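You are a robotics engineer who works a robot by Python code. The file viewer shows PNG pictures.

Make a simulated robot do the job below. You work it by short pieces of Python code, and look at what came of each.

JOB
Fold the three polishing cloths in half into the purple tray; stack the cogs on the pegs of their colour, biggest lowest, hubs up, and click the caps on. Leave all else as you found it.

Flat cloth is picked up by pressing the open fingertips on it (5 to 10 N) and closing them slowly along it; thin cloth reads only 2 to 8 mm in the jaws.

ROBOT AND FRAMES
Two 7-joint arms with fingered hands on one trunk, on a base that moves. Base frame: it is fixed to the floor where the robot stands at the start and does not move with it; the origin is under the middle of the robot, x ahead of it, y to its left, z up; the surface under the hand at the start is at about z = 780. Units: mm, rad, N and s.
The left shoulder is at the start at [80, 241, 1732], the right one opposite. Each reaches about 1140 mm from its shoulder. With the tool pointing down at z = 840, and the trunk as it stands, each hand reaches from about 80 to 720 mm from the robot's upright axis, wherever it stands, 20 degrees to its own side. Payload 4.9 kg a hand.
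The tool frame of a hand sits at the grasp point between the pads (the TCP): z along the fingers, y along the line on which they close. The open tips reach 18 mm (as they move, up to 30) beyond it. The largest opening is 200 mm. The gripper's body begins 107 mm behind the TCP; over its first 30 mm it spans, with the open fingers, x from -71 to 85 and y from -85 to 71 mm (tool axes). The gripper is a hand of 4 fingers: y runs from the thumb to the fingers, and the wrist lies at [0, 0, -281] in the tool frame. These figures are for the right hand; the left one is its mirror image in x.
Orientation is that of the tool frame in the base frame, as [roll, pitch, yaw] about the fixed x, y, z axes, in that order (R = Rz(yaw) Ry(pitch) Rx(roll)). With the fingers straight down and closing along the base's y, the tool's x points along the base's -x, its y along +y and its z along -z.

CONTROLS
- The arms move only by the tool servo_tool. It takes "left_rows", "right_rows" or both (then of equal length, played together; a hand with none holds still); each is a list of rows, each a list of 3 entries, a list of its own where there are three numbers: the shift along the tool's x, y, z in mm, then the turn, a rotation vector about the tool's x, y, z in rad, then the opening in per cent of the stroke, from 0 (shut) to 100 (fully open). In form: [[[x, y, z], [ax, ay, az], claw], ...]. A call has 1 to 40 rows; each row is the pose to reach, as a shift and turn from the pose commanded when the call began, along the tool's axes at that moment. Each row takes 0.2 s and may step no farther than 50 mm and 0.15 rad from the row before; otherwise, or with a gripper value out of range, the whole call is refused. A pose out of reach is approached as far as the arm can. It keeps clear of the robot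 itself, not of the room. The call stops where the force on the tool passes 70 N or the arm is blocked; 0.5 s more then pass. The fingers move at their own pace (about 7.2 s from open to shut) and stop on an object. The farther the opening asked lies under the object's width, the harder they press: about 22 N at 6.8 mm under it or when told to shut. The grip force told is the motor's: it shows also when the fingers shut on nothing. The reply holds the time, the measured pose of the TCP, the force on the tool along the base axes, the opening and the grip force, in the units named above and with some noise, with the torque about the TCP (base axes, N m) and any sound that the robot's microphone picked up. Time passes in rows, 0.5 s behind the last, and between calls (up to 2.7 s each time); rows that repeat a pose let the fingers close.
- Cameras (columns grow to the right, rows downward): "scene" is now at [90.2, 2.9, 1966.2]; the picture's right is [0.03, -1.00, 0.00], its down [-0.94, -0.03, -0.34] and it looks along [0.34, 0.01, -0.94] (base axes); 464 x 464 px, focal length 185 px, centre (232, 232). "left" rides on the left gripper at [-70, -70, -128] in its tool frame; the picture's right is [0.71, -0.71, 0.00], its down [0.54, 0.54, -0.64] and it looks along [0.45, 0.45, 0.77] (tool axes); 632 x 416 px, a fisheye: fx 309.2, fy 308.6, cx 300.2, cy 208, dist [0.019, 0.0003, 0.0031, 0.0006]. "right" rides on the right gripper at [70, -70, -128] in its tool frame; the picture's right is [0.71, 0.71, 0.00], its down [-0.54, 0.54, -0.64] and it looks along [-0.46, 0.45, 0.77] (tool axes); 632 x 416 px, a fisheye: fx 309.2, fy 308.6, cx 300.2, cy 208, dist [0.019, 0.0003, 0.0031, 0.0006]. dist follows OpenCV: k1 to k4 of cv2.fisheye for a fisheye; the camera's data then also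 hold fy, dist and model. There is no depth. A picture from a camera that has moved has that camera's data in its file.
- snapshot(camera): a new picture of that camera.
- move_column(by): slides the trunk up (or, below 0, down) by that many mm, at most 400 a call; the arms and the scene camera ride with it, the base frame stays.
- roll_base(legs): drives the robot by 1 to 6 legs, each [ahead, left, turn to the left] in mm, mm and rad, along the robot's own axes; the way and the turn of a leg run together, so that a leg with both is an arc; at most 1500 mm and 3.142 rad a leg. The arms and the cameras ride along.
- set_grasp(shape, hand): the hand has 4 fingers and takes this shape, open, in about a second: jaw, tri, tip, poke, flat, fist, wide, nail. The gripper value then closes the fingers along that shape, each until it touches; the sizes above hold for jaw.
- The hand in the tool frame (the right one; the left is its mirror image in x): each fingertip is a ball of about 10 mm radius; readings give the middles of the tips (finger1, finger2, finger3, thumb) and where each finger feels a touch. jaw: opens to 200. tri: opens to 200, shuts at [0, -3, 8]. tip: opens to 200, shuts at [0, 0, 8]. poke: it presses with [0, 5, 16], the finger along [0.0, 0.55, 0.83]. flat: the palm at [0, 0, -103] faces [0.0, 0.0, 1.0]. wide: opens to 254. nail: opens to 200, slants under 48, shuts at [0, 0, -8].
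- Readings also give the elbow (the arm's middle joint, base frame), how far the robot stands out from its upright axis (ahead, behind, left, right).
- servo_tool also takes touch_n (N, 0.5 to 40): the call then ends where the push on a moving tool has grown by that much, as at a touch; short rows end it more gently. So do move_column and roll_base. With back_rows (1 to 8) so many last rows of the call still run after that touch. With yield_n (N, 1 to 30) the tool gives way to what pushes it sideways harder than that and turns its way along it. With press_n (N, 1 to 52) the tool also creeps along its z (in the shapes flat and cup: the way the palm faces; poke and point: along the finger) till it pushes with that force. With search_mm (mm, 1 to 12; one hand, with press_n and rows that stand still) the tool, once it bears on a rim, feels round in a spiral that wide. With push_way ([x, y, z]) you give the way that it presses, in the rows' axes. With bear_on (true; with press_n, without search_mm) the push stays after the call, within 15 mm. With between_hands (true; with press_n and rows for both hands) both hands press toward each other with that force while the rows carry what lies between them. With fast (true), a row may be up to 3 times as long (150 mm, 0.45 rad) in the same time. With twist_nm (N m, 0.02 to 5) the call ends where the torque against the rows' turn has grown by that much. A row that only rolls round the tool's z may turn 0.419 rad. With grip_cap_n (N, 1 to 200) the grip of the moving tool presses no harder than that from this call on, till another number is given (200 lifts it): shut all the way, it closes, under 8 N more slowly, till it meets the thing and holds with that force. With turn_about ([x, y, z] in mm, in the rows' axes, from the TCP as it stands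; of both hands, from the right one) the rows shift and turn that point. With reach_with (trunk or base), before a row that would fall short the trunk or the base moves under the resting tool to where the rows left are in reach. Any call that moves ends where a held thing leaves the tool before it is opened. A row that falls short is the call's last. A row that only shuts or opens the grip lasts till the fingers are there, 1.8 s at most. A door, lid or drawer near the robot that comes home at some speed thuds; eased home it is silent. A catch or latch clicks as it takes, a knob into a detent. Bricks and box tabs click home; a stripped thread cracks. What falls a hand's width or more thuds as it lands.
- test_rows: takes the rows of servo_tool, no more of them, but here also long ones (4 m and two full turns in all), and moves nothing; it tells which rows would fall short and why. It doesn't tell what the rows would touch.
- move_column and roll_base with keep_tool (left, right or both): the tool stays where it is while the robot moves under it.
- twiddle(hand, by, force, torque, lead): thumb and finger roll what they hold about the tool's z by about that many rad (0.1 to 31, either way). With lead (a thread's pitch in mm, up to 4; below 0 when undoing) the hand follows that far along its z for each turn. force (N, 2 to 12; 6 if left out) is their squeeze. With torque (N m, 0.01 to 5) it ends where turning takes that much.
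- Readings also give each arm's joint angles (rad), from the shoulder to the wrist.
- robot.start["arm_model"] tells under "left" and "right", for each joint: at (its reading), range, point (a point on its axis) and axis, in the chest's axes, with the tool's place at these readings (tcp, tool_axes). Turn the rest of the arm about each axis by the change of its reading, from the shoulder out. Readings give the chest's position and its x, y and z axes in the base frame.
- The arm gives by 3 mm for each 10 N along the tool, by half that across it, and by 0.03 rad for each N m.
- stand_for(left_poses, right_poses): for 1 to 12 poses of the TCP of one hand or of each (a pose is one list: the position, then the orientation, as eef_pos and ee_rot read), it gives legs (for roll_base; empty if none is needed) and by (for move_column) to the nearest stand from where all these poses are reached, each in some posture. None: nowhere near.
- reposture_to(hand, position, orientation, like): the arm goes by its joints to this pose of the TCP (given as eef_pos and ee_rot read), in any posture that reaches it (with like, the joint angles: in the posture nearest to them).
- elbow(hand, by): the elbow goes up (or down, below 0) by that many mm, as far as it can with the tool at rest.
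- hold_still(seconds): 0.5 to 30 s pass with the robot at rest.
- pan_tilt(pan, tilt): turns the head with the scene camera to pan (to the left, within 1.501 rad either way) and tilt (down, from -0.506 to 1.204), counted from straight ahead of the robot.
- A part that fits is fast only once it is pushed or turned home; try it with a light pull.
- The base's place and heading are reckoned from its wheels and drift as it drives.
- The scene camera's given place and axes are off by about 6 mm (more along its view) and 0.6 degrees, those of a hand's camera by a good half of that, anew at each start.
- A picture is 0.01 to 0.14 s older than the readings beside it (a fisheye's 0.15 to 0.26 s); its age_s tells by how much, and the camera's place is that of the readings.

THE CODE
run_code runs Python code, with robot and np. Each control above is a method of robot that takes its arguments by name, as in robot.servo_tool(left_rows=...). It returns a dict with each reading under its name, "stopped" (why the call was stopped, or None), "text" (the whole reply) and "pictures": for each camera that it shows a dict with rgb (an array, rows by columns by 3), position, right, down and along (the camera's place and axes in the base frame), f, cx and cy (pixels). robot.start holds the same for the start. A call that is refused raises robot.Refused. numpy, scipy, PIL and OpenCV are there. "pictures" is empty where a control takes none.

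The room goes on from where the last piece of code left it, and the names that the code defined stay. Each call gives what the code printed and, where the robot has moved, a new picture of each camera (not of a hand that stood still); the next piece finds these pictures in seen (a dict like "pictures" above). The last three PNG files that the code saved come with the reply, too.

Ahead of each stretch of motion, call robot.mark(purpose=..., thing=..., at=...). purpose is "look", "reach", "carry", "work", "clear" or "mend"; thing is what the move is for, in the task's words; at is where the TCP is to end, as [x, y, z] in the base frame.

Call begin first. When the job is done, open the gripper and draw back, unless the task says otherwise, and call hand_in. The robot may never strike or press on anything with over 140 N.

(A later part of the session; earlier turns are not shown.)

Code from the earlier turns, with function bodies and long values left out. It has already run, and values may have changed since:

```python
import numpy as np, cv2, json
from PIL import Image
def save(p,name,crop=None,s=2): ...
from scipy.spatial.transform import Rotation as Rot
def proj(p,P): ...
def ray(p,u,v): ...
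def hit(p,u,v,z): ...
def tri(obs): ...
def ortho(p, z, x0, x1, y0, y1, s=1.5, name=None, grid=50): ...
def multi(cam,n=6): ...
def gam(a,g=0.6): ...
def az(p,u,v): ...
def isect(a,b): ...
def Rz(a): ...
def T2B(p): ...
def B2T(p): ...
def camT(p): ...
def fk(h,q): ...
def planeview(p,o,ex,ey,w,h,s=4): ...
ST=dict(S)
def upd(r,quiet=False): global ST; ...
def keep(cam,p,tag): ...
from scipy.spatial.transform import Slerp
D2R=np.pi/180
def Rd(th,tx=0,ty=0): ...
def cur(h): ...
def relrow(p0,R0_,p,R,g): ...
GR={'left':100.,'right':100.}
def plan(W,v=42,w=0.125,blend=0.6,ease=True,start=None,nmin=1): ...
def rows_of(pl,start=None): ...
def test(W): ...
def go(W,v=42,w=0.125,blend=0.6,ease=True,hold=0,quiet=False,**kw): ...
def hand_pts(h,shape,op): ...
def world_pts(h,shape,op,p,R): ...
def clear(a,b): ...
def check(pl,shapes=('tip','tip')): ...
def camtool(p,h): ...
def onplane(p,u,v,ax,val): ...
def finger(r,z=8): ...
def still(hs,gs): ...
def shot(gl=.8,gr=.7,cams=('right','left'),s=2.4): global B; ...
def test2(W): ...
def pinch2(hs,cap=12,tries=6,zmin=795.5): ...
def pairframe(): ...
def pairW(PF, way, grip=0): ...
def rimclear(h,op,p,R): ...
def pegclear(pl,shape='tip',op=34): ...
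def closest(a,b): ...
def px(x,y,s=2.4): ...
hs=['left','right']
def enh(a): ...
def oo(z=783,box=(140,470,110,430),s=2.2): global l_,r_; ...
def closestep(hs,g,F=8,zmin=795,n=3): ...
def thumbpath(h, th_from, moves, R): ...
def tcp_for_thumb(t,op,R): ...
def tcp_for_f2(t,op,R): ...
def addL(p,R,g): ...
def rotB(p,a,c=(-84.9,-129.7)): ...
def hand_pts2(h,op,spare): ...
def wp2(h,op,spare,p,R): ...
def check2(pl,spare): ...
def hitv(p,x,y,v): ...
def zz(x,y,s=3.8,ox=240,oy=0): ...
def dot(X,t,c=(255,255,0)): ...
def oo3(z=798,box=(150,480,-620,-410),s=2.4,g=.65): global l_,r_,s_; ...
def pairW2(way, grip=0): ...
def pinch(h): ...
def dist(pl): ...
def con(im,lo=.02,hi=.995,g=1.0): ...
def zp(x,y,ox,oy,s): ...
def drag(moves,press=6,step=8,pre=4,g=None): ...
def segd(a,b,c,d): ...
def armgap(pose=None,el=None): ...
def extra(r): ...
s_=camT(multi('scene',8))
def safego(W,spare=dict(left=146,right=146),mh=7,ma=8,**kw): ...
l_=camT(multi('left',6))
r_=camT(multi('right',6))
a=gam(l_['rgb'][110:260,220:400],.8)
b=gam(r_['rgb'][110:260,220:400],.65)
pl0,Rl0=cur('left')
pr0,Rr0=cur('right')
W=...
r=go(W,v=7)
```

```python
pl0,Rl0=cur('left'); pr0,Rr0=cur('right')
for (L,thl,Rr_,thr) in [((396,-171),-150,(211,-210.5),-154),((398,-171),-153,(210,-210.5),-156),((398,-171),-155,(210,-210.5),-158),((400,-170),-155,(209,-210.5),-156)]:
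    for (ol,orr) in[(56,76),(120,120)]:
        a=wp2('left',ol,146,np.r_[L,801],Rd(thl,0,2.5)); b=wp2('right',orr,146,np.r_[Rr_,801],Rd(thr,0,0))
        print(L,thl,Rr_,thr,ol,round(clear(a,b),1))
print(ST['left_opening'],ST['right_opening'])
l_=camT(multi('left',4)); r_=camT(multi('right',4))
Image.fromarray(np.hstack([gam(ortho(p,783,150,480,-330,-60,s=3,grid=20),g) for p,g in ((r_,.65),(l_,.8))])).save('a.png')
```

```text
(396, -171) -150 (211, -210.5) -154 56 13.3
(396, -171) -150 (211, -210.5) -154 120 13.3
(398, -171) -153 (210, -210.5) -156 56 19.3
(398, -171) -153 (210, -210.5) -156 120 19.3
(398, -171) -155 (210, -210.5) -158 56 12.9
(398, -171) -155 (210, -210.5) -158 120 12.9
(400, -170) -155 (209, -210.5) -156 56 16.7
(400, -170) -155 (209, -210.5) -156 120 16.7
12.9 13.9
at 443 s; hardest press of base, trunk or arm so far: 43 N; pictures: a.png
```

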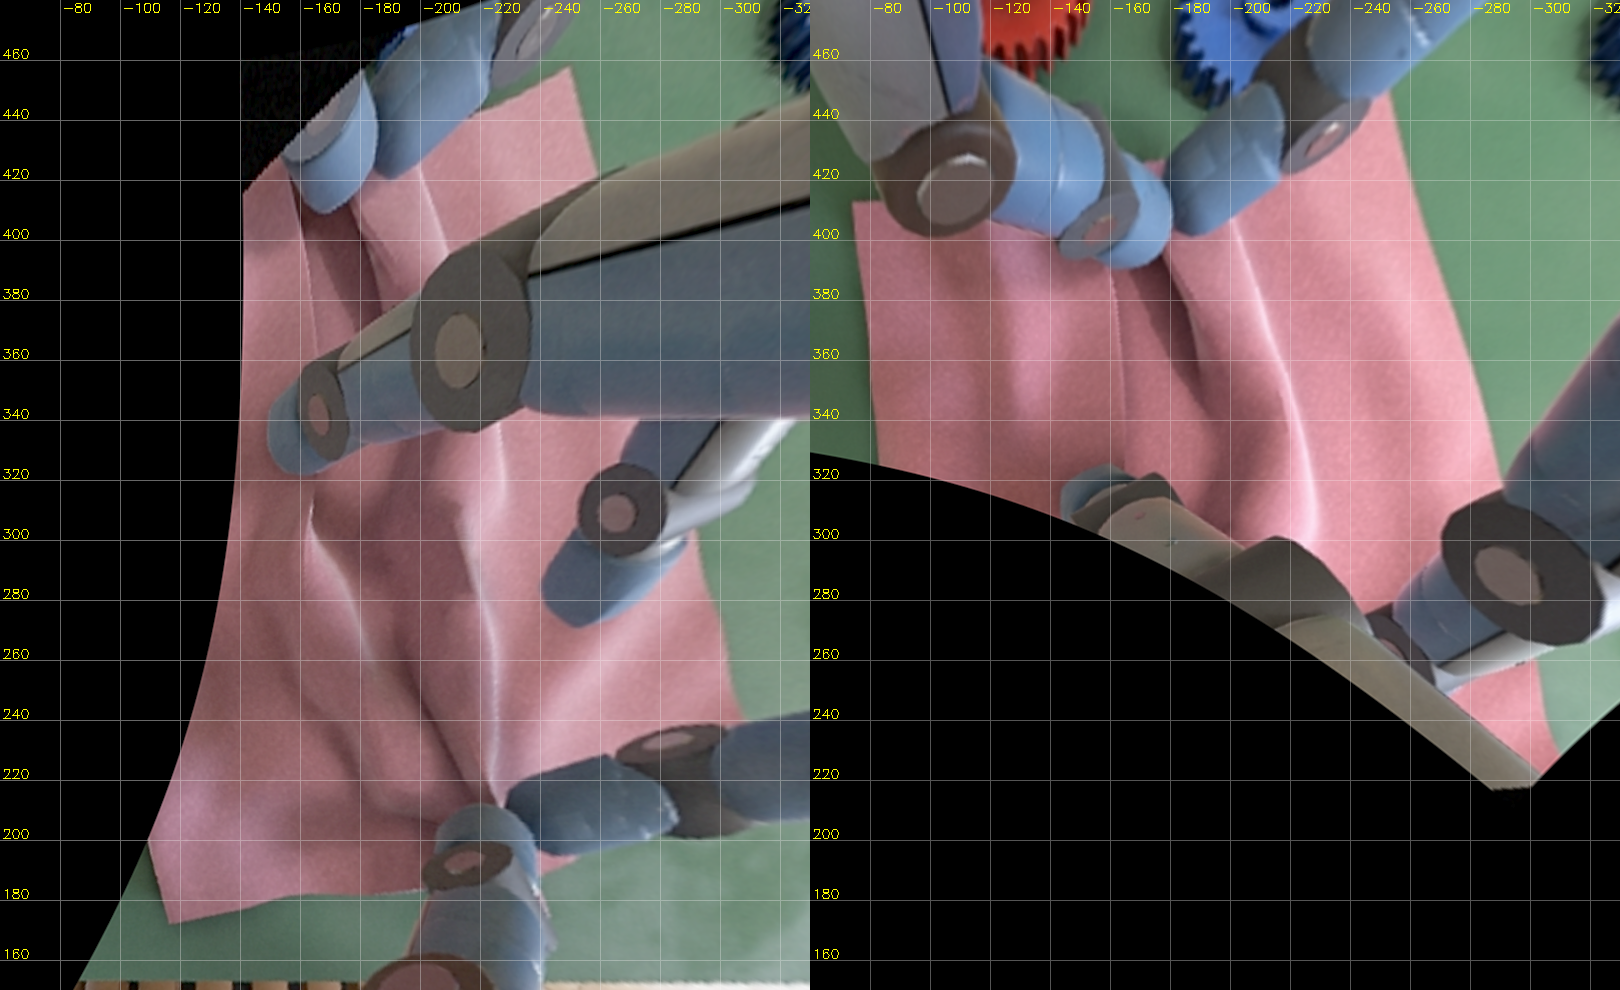

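```python
RL=Rd(-154,0,2.5); RR=Rd(-156,0,0)
L=np.array([400,-169.5]); Rr_=np.array([213,-208])
pl={'left':[],'right':[]}
pl0,Rl0=cur('left'); pr0,Rr0=cur('right')
N=13
zs=[818,819,820,820,820,820,819,817,814,810,805,801,800]
for i in range(N):
    t=min(1,(i+1)/8)
    for h,p0,R0,p1,R1,g in(('left',pl0,Rl0,L,RL,28),('right',pr0,Rr0,Rr_,RR,38)):
        R=Slerp([0,1],Rot.from_matrix([R0,R1]))(t).as_matrix()
        pl[h].append((np.r_[p0[:2]*(1-t)+p1*t,zs[i]],R,g))
print(check2(pl,dict(left=146,right=146)),min(armgap({h:pl[h][i] for h in pl}) for i in range(N)))
robot.mark(purpose='mend',thing='pink polishing cloth',at=T2B(np.r_[L,800.]).tolist())
r=upd(robot.servo_tool(**rows_of(pl))); extra(r); GR.update(left=28,right=38)
print(ST['left_fingertips'],ST['right_fingertips'])
oo3(783,(120,520,-420,20),s=1.5); shot(s=1.6)
```

```text
[17, 18, 18, 18, 18, 18, 19, 18, 18, 18, 18, 18, 18] 27
t=447.0 stopped=None
 left T[ 400.  -168.9  800.3] F[-0.1 -1.   4. ] open 56.8 grip 0.1
 right T[ 212.6 -207.9  800.2] F[-0.1 -1.1  0.5] open 76.5 grip 0.0
[] armgap 34
[[-146.8, -0.2, -13.0], [-1.3, 38.0, 7.8], [144.2, 0.1, -11.0], [-0.3, -37.5, 7.7]] [[145.4, -1.0, -14.1], [0.2, 48.6, 8.5], [-145.6, -0.2, -14.0], [0.5, -46.7, 7.5]]
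at 447 s; hardest press of base, trunk or arm so far: 43 N; pictures: scene, right, left, o.png, r.png, l.png
```

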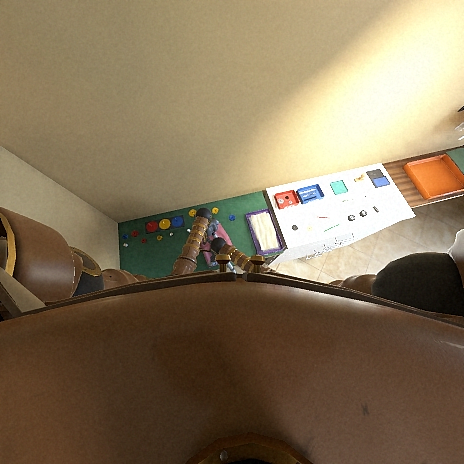

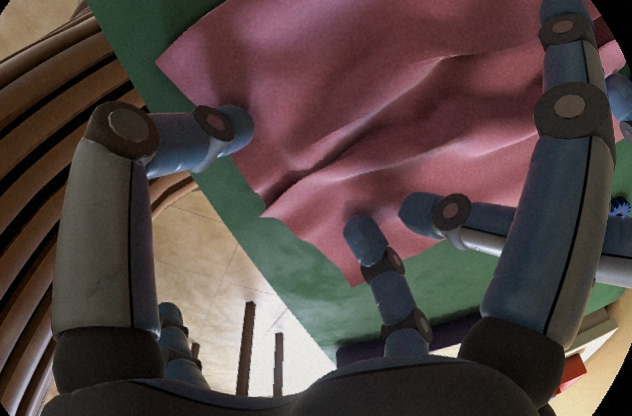

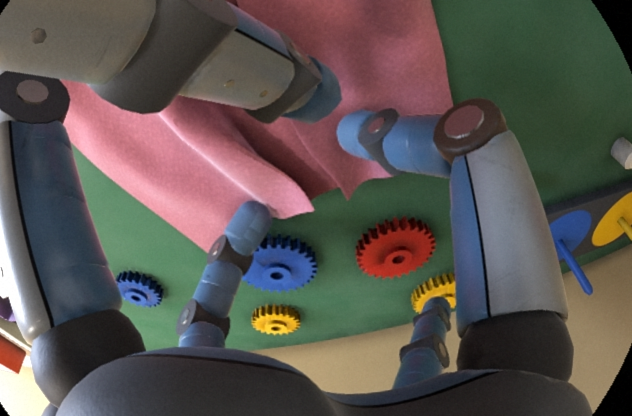

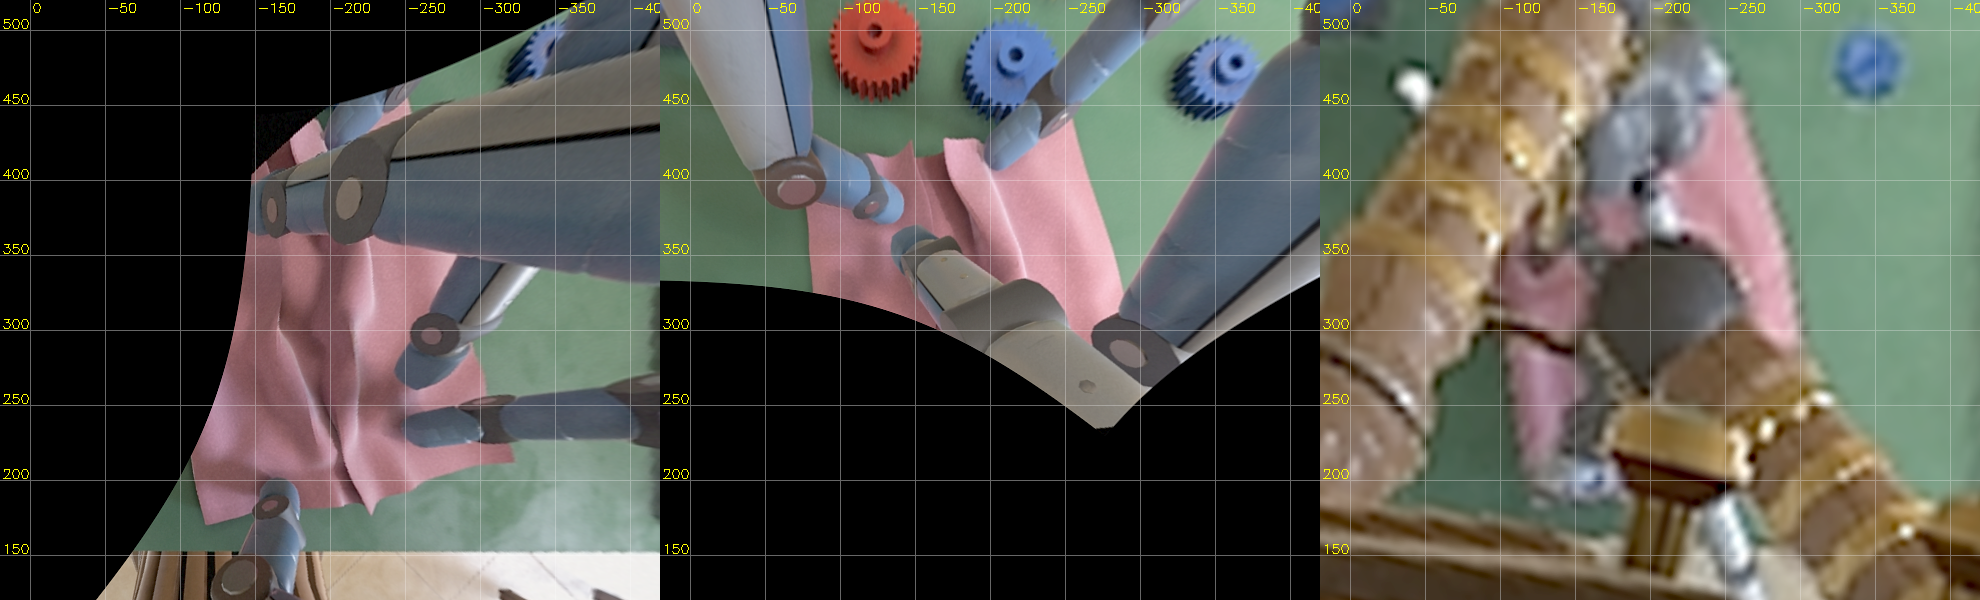

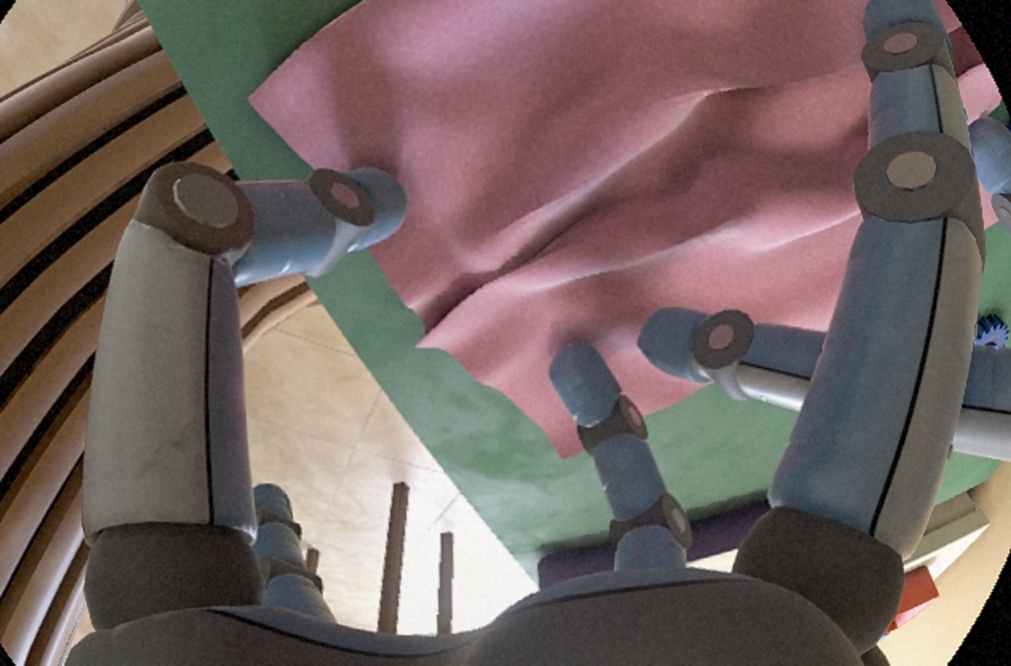

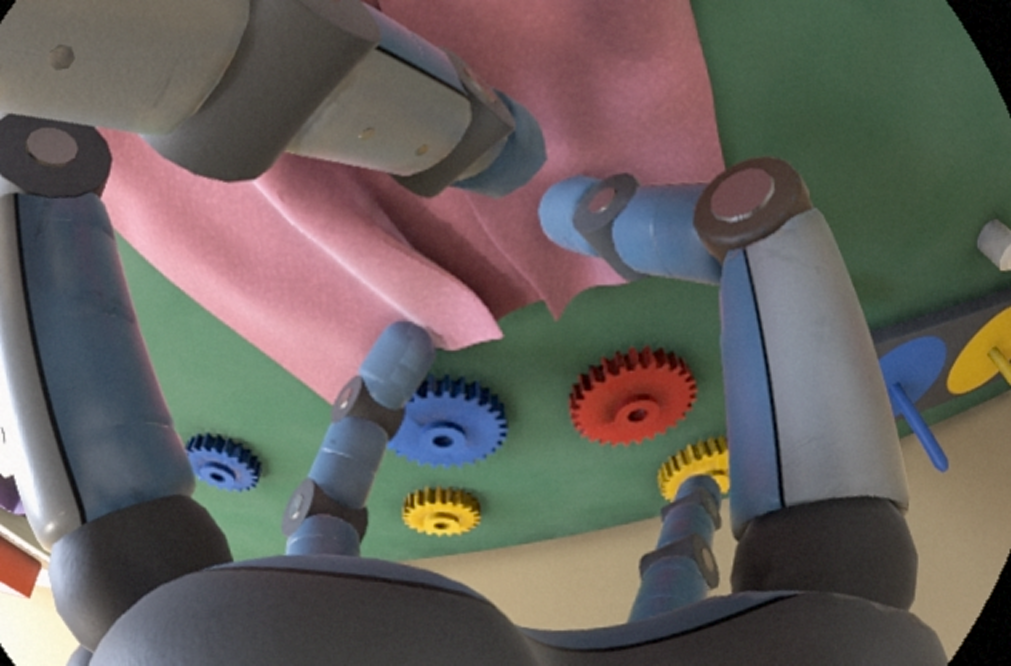

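```python
gl=[28]*4+list(np.linspace(28,61,14)[1:]); gr=[38]*4+list(np.linspace(38,57,14)[1:])
kw={'left_rows':[[[0,0,0],[0,0,0],float(g)] for g in gl],'right_rows':[[[0,0,0],[0,0,0],float(g)] for g in gr]}
r=upd(robot.servo_tool(press_n=7,**kw)); extra(r); GR.update(left=61,right=57)
print(ST['left_fingertips'],ST['right_fingertips'])
oo3(783,(120,520,-420,20),s=1.5); shot(s=1.6)
```

```text
t=456.1 stopped=None
 left T[ 400.3 -167.7  799.5] F[-0.3  2.4  7.2] open 124.4 grip 12.4
 right T[ 212.7 -206.3  799.8] F[-0.1  0.7  2.3] open 126.1 grip 12.1
[] armgap 34
[[-146.8, -0.2, -13.0], [-1.0, 69.0, 8.5], [146.4, -0.1, -12.4], [0.4, -74.5, 8.5]] [[141.7, -0.3, -10.9], [-0.4, 73.7, 8.1], [-145.7, -0.2, -13.2], [-0.6, -71.6, 8.2]]
at 457 s; hardest press of base, trunk or arm so far: 43 N; pictures: scene, right, left, o.png, r.png, l.png
```

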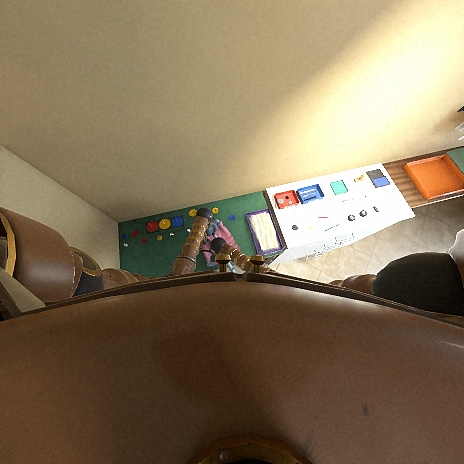

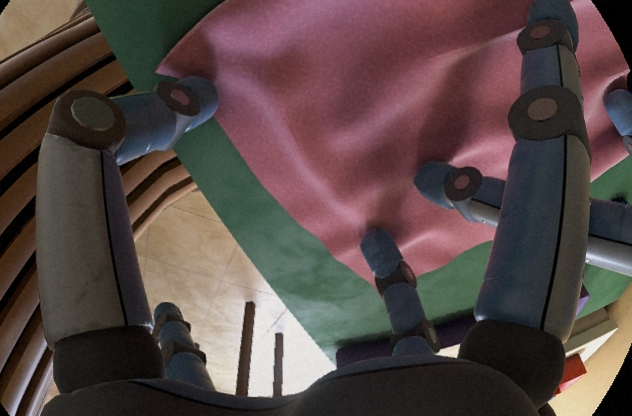

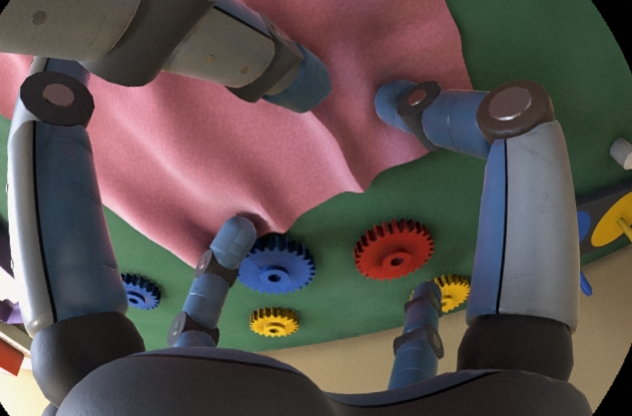

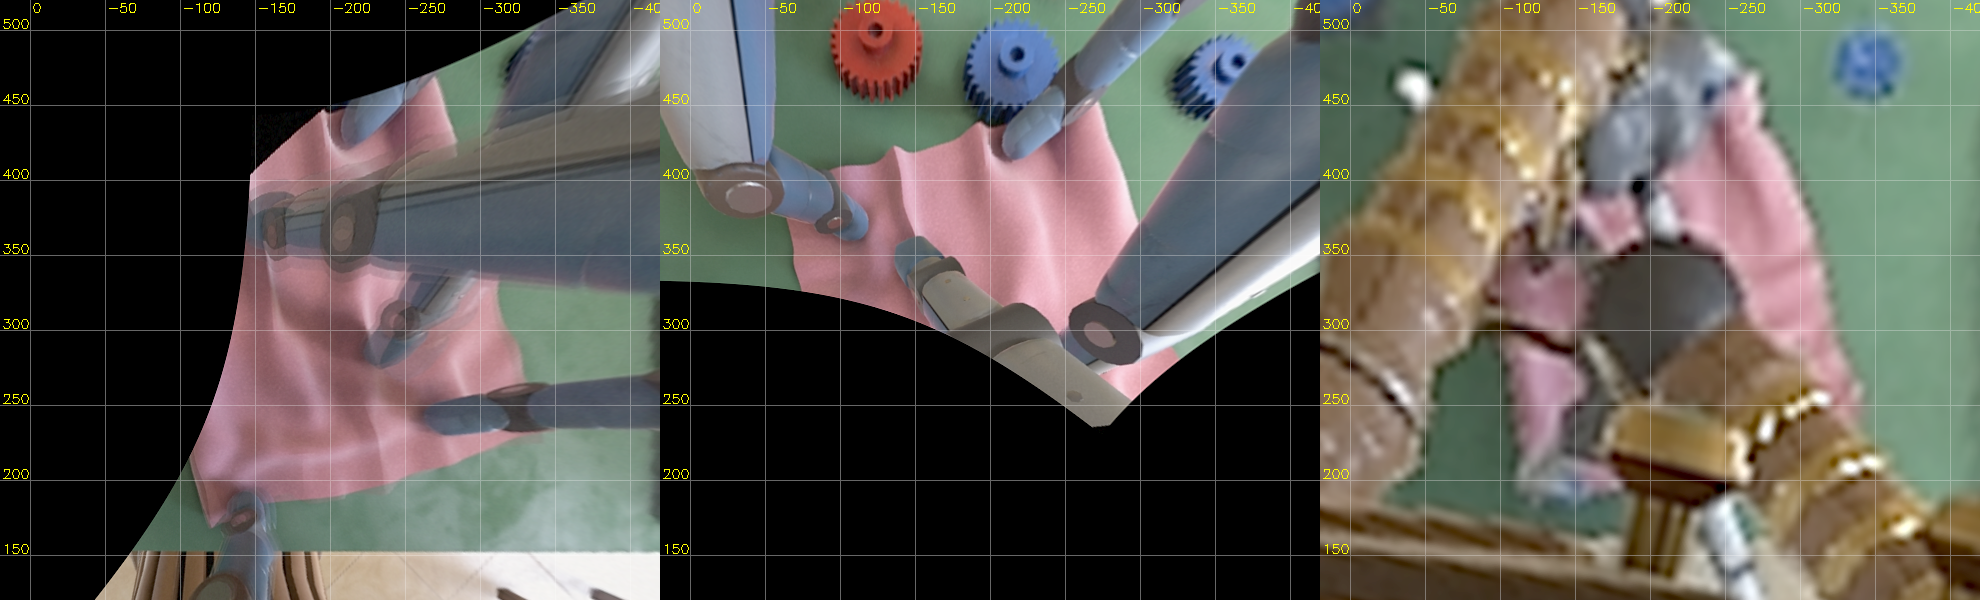

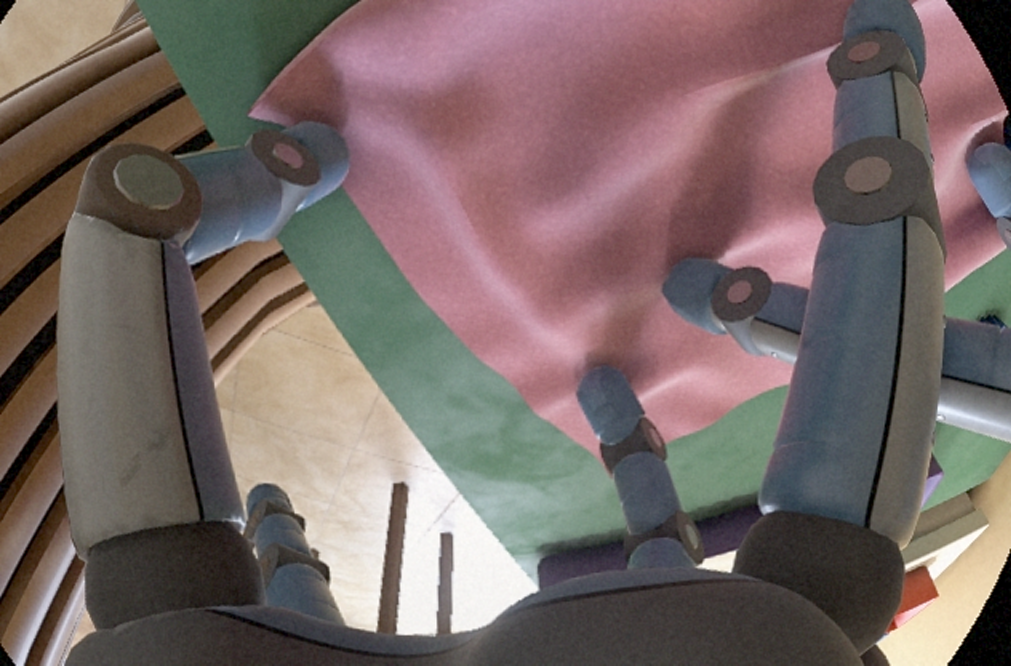

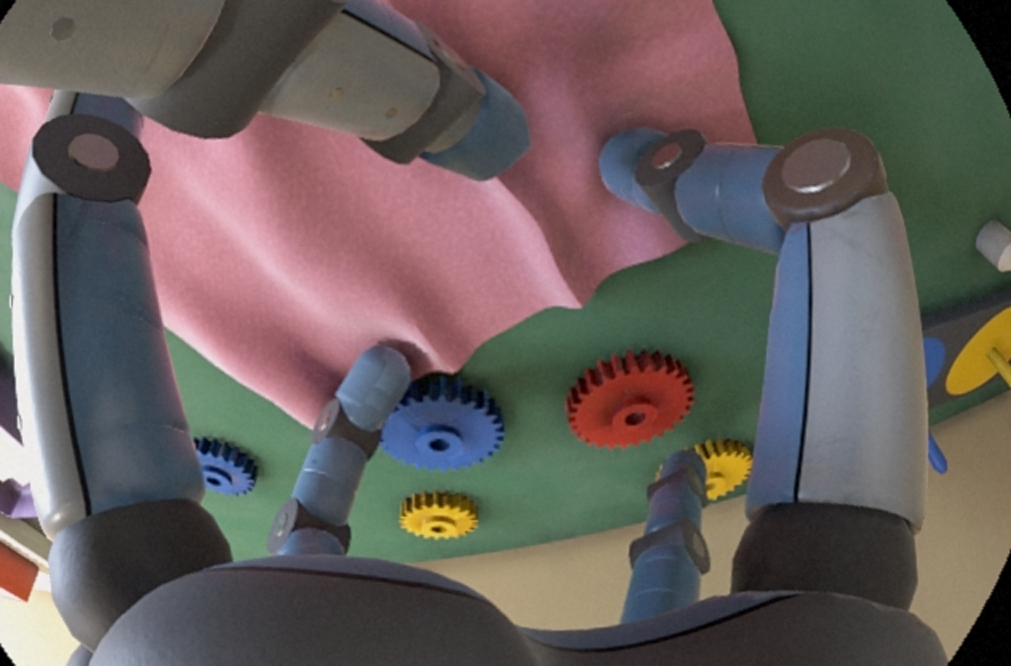

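```python
r=robot.snapshot(camera='left'); print(r['text'][:900]); upd(r)
l_=camT(multi('left',4)); r_=camT(multi('right',4))
Image.fromarray(np.hstack([gam(ortho(p,783,150,480,-350,-50,s=3,grid=20),g) for p,g in ((r_,.65),(l_,.8))])).save('a.png')
```

```text
taken
t=0.0 stopped=None
at 457 s; hardest press of base, trunk or arm so far: 43 N; pictures: a.png
```

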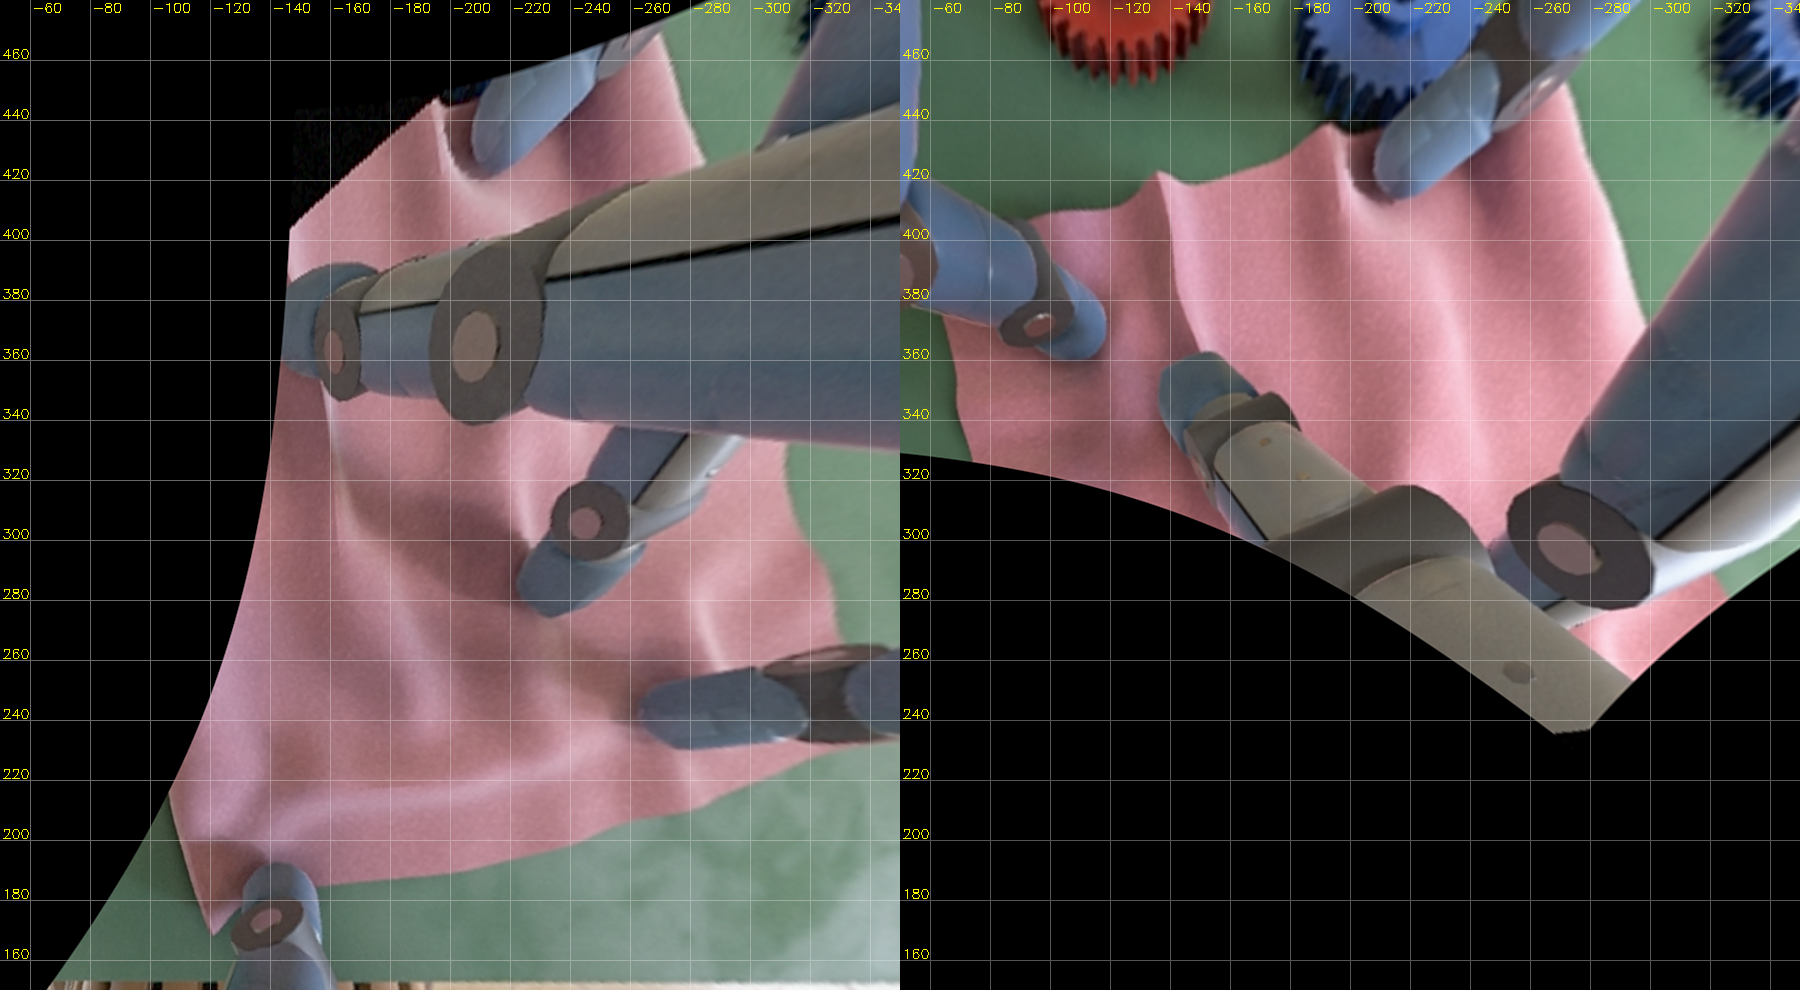

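```python
L=np.array([397,-171.5]); Rr_=np.array([222,-221])
for thl in(-172,-168,-164,-160,-153):
    out=[]
    for thr in(-176,-170,-153,-148,-143,-138):
        c=[]
        for sl,sr in((146,146),(118,146),(118,118)):
            a=wp2('left',28 if sl>125 else 0,sl,np.r_[L,800],Rd(thl,0,0)); b=wp2('right',28 if sr>125 else 0,sr,np.r_[Rr_,800],Rd(thr,0,-2))
            c.append(round(clear(a,b)))
        out.append((thr,c))
    s=L+120*np.array([np.cos((thl+180)*D2R),np.sin((thl+180)*D2R)])
    print(thl,'cog gap',round(np.linalg.norm(s-[481,-123])-39),out)
for th in(-174,-176,-178):
    a=wp2('left',28,146,np.r_[L,800],Rd(th,0,0)); b=wp2('right',28,146,np.r_[Rr_,800],Rd(th,0,-2)); print(th,clear(a,b))
```

```text
-172 cog gap 8 [(-176, [5, 5, 5]), (-170, [-5, -4, -4]), (-153, [-19, -18, -18]), (-148, [-13, -10, -11]), (-143, [-5, -2, -4]), (-138, [2, 5, 4])]
-168 cog gap 2 [(-176, [-1, -1, -1]), (-170, [-11, -10, -10]), (-153, [-14, -12, -13]), (-148, [-7, -4, -5]), (-143, [1, 3, 2]), (-138, [8, 11, 10])]
-164 cog gap -4 [(-176, [-7, -6, -6]), (-170, [-16, -14, -16]), (-153, [-8, -6, -7]), (-148, [0, 1, 1]), (-143, [7, 9, 8]), (-138, [14, 17, 15])]
-160 cog gap -9 [(-176, [-14, -13, -13]), (-170, [-21, -19, -21]), (-153, [-2, -1, -1]), (-148, [6, 7, 7]), (-143, [12, 15, 14]), (-138, [9, 23, 21])]
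-153 cog gap -15 [(-176, [-23, -23, -23]), (-170, [-16, -17, -16]), (-153, [9, 9, 10]), (-148, [9, 17, 17]), (-143, [5, 20, 22]), (-138, [2, 19, 21])]
-174 4.444871218107524
-176 10.635278415715243
-178 10.45136116418887
at 457 s; hardest press of base, trunk or arm so far: 43 N; pictures: none, as the robot has not moved
```

```python
RL=Rd(-161,0,0); RR=Rd(-146,0,-2)
L=np.array([403,-170.]); Rr_=np.array([220,-221.])
pl={'left':[],'right':[]}
pl0,Rl0=cur('left'); pr0,Rr0=cur('right')
zs=[806,814,819,821,821,821,821,821,821,821,821,821,821,821,821,820,819,817]
N=len(zs)
for i in range(N):
    t=np.clip((i-1)/12,0,1); t=t*t*(3-2*t)
    for h,p0,R0,p1,R1 in(('left',pl0,Rl0,L,RL),('right',pr0,Rr0,Rr_,RR)):
        R=Slerp([0,1],Rot.from_matrix([R0,R1]))(t).as_matrix()
        pl[h].append((np.r_[p0[:2]*(1-t)+p1*t,zs[i]],R,GR[h] if i<2 else 14))
c=check2(pl,dict(left=146,right=146)); print(c,min(armgap({h:pl[h][i] for h in pl}) for i in range(N)))
if min(c)>=6:
    robot.mark(purpose='reach',thing='pink polishing cloth',at=T2B(np.r_[L,800.]).tolist())
    r=upd(robot.servo_tool(**rows_of(pl))); extra(r); GR.update(left=14,right=14)
    print(ST['left_fingertips'],ST['right_fingertips'])
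    l_=camT(multi('left',4)); r_=camT(multi('right',4))
    Image.fromarray(np.hstack([gam(ortho(p,783,150,480,-350,-50,s=3,grid=20),g) for p,g in ((r_,.65),(l_,.8))])).save('a.png')
```

```text
[19, 19, 18, 18, 17, 16, 15, 14, 13, 12, 11, 10, 10, 10, 10, 10, 10, 10] 31
t=461.3 stopped=None
 left T[ 402.7 -170.5  814.4] F[-0.2  0.1  0.4] open 28.6 grip 0.0
 right T[ 220.4 -222.5  815.4] F[-1.4 -0.1  0.3] open 28.2 grip 0.1
[] armgap 41
[[-146.8, -0.2, -13.0], [1.0, 23.1, 7.9], [146.4, -0.1, -12.4], [0.2, -24.0, 7.9]] [[144.1, 0.0, -10.4], [0.3, 23.5, 8.1], [-145.7, -0.2, -13.2], [-0.3, -22.8, 8.6]]
at 461 s; hardest press of base, trunk or arm so far: 43 N; pictures: scene, right, left, a.png
```

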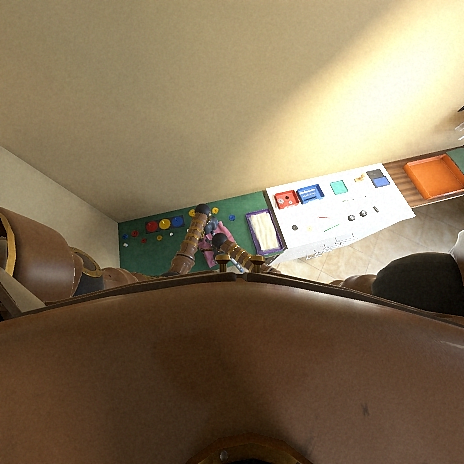

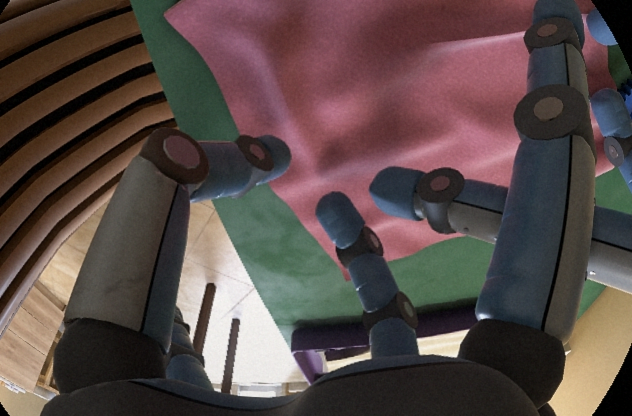

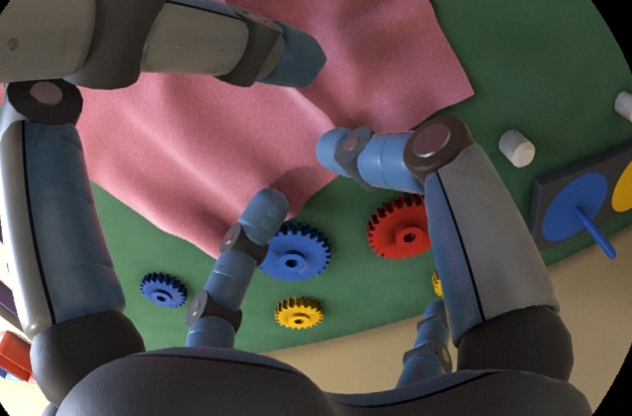

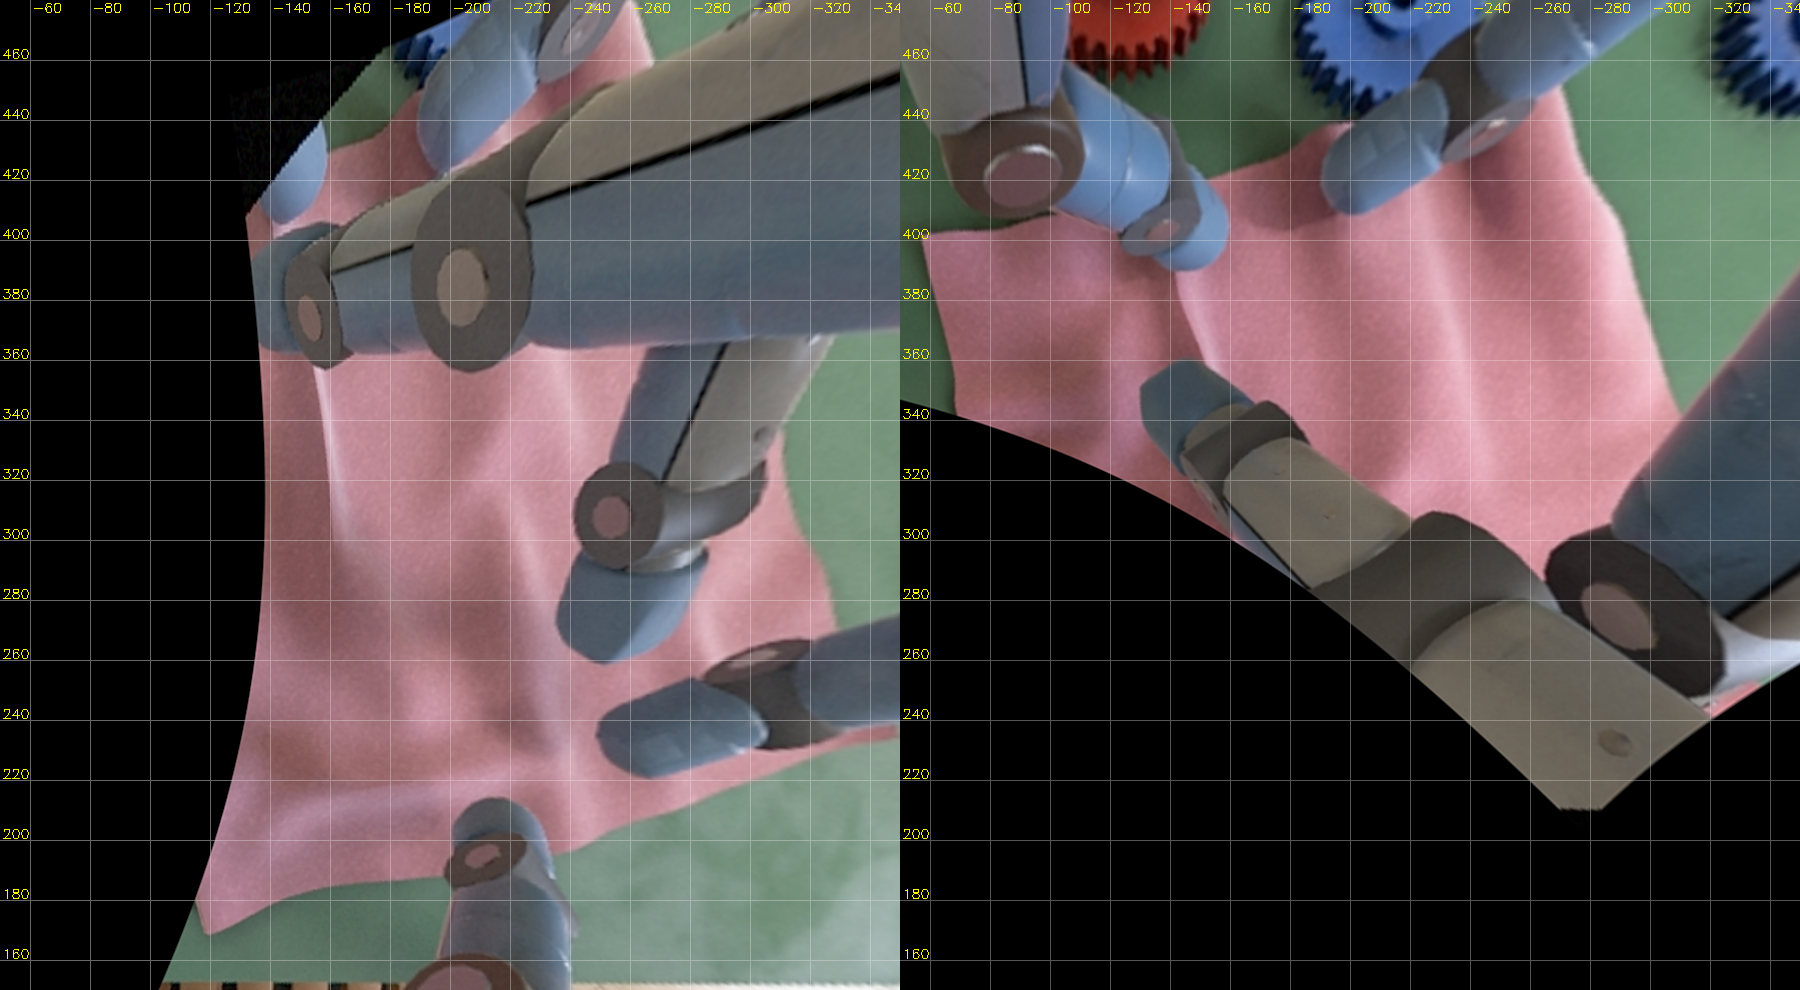

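```python
s_=camT(multi('scene',10))
Image.fromarray(np.hstack([gam(ortho(p,783,150,520,-400,-30,s=2,grid=20),g) for p,g in ((r_,.65),(l_,.8),(s_,.8))])).save('a.png')
save(gam(r_['rgb'],.65),'r.png',None,2.4); save(gam(l_['rgb'],.8),'l.png',None,2.4)
```

```text
at 461 s; hardest press of base, trunk or arm so far: 43 N; pictures: r.png, l.png
```

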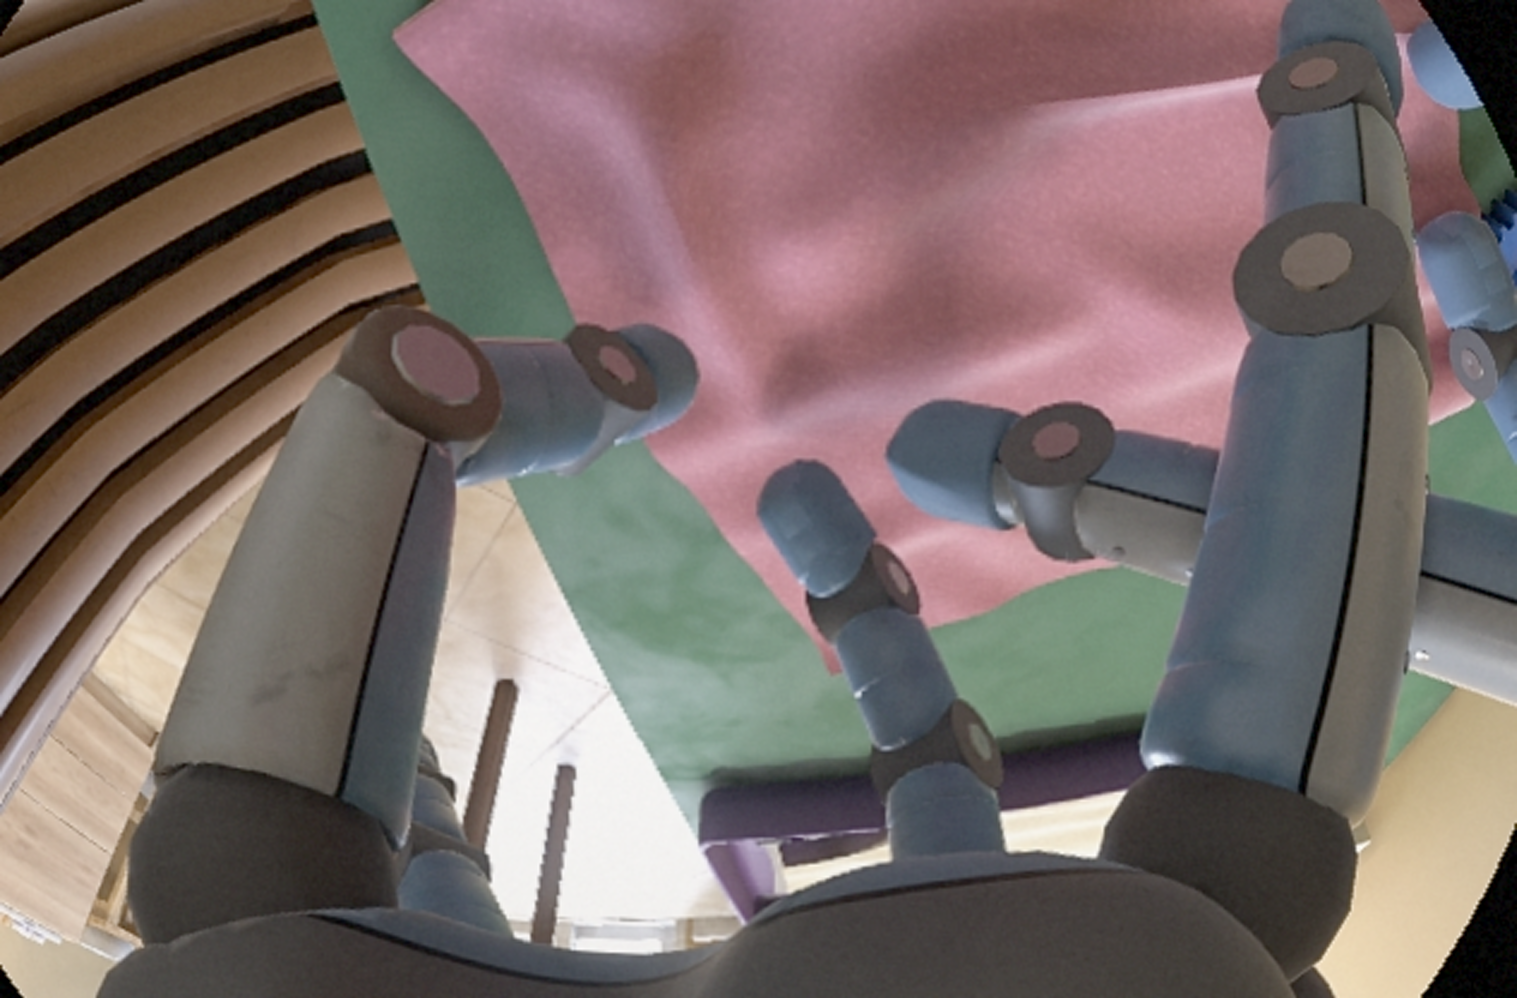

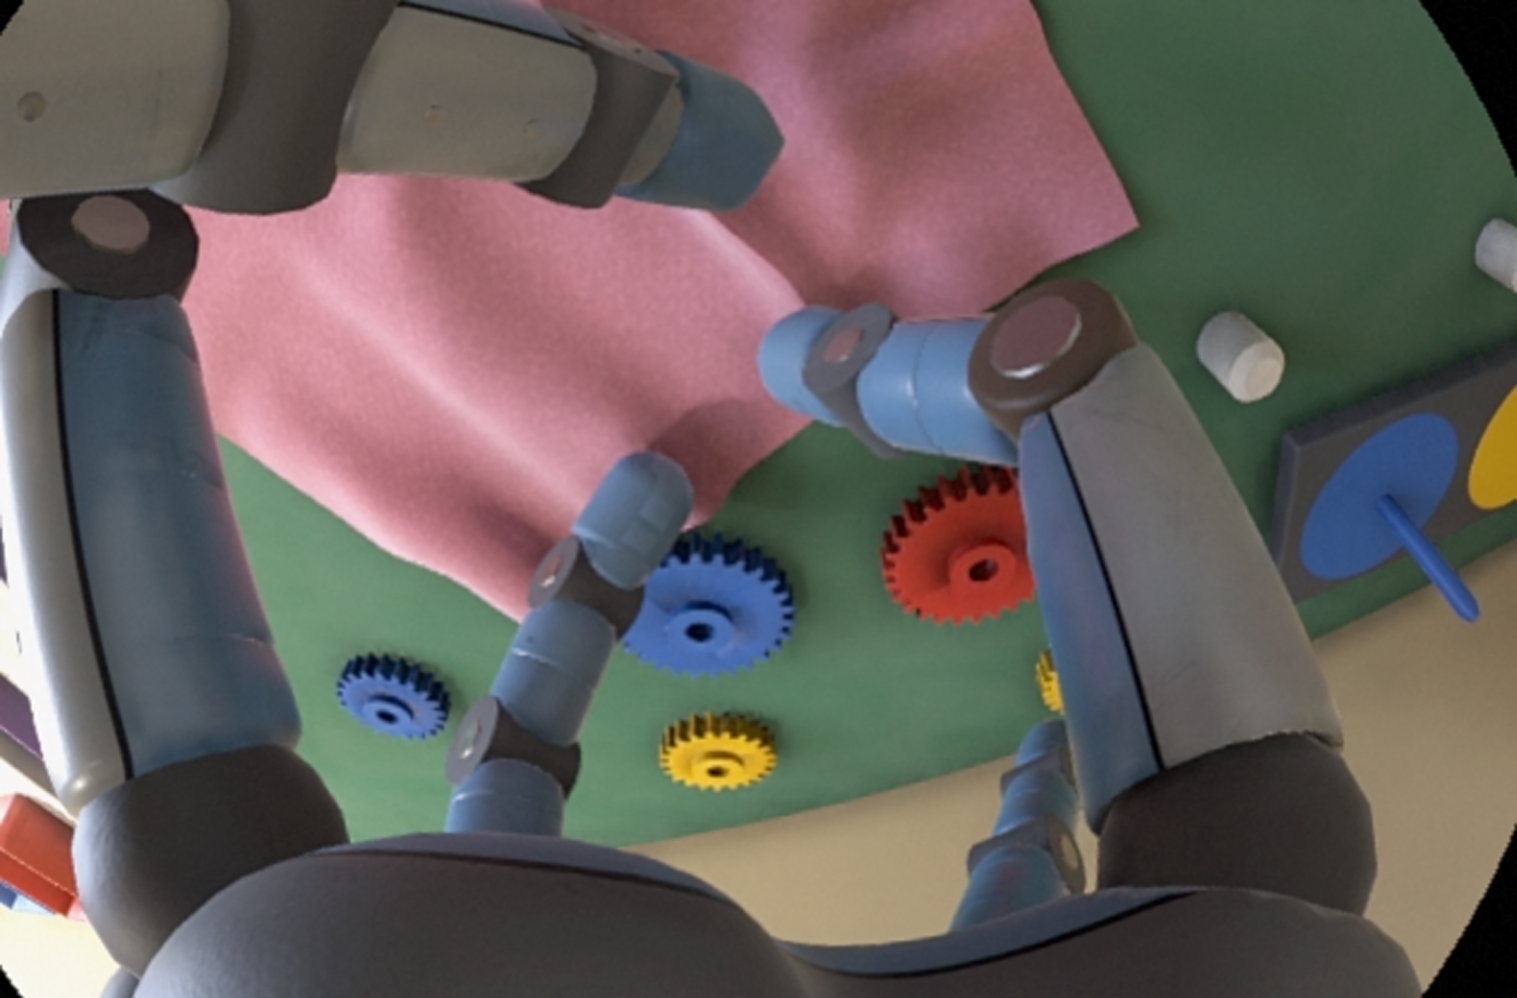

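```python
pts=[(393,37),(480,128),(520,190),(572,310),(655,455),(690,490),(730,545),(805,632),(830,674)]
Q=np.array([hit(r_,x/2.4,y/2.4,783) for x,y in pts]); print(Q.round()); d=np.r_[0,np.cumsum(np.linalg.norm(np.diff(Q,axis=0),axis=1))]; print(d.round())
print([np.interp(d[-1]/2,d,Q[:,k]) for k in(0,1)])
for x,y in[(770,410),(900,385),(1050,360),(1230,345),(1050,110),(1250,80)]: print(hit(r_,x/2.4,y/2.4,786).round())
print('left'); 
for x,y in[(1138,227),(1035,275),(990,310),(810,422),(745,475),(700,525),(525,620),(215,432),(800,300),(690,215),(560,490),(300,280)]: print(hit(l_,x/2.4,y/2.4,784).round())
Image.fromarray(np.hstack([gam(ortho(p,783,150,520,-400,-30,s=2,grid=20),g) for p,g in ((r_,.65),(l_,.8),(s_,.8))])).save('a.png')
```

```text
[[ 169. -120.  783.]
 [ 181. -146.  783.]
 [ 186. -162.  783.]
 [ 188. -194.  783.]
 [ 197. -240.  783.]
 [ 204. -254.  783.]
 [ 211. -278.  783.]
 [ 228. -323.  783.]
 [ 234. -349.  783.]]
[  0.  29.  46.  78. 125. 141. 165. 214. 241.]
[np.float64(196.30600767327613), np.float64(-235.65011272243584)]
[ 230. -229.  786.]
[ 264. -227.  786.]
[ 303. -225.  786.]
[ 357. -227.  786.]
[ 302. -162.  786.]
[ 353. -155.  786.]
left
[402. -57. 784.]
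[404. -87. 784.]
[ 409. -100.  784.]
[ 420. -153.  784.]
[ 428. -176.  784.]
[ 439. -195.  784.]
[ 451. -267.  784.]
[ 342. -309.  784.]
[ 387. -142.  784.]
[ 358. -155.  784.]
[ 410. -224.  784.]
[ 323. -248.  784.]
at 461 s; hardest press of base, trunk or arm so far: 43 N; pictures: none, as the robot has not moved
```

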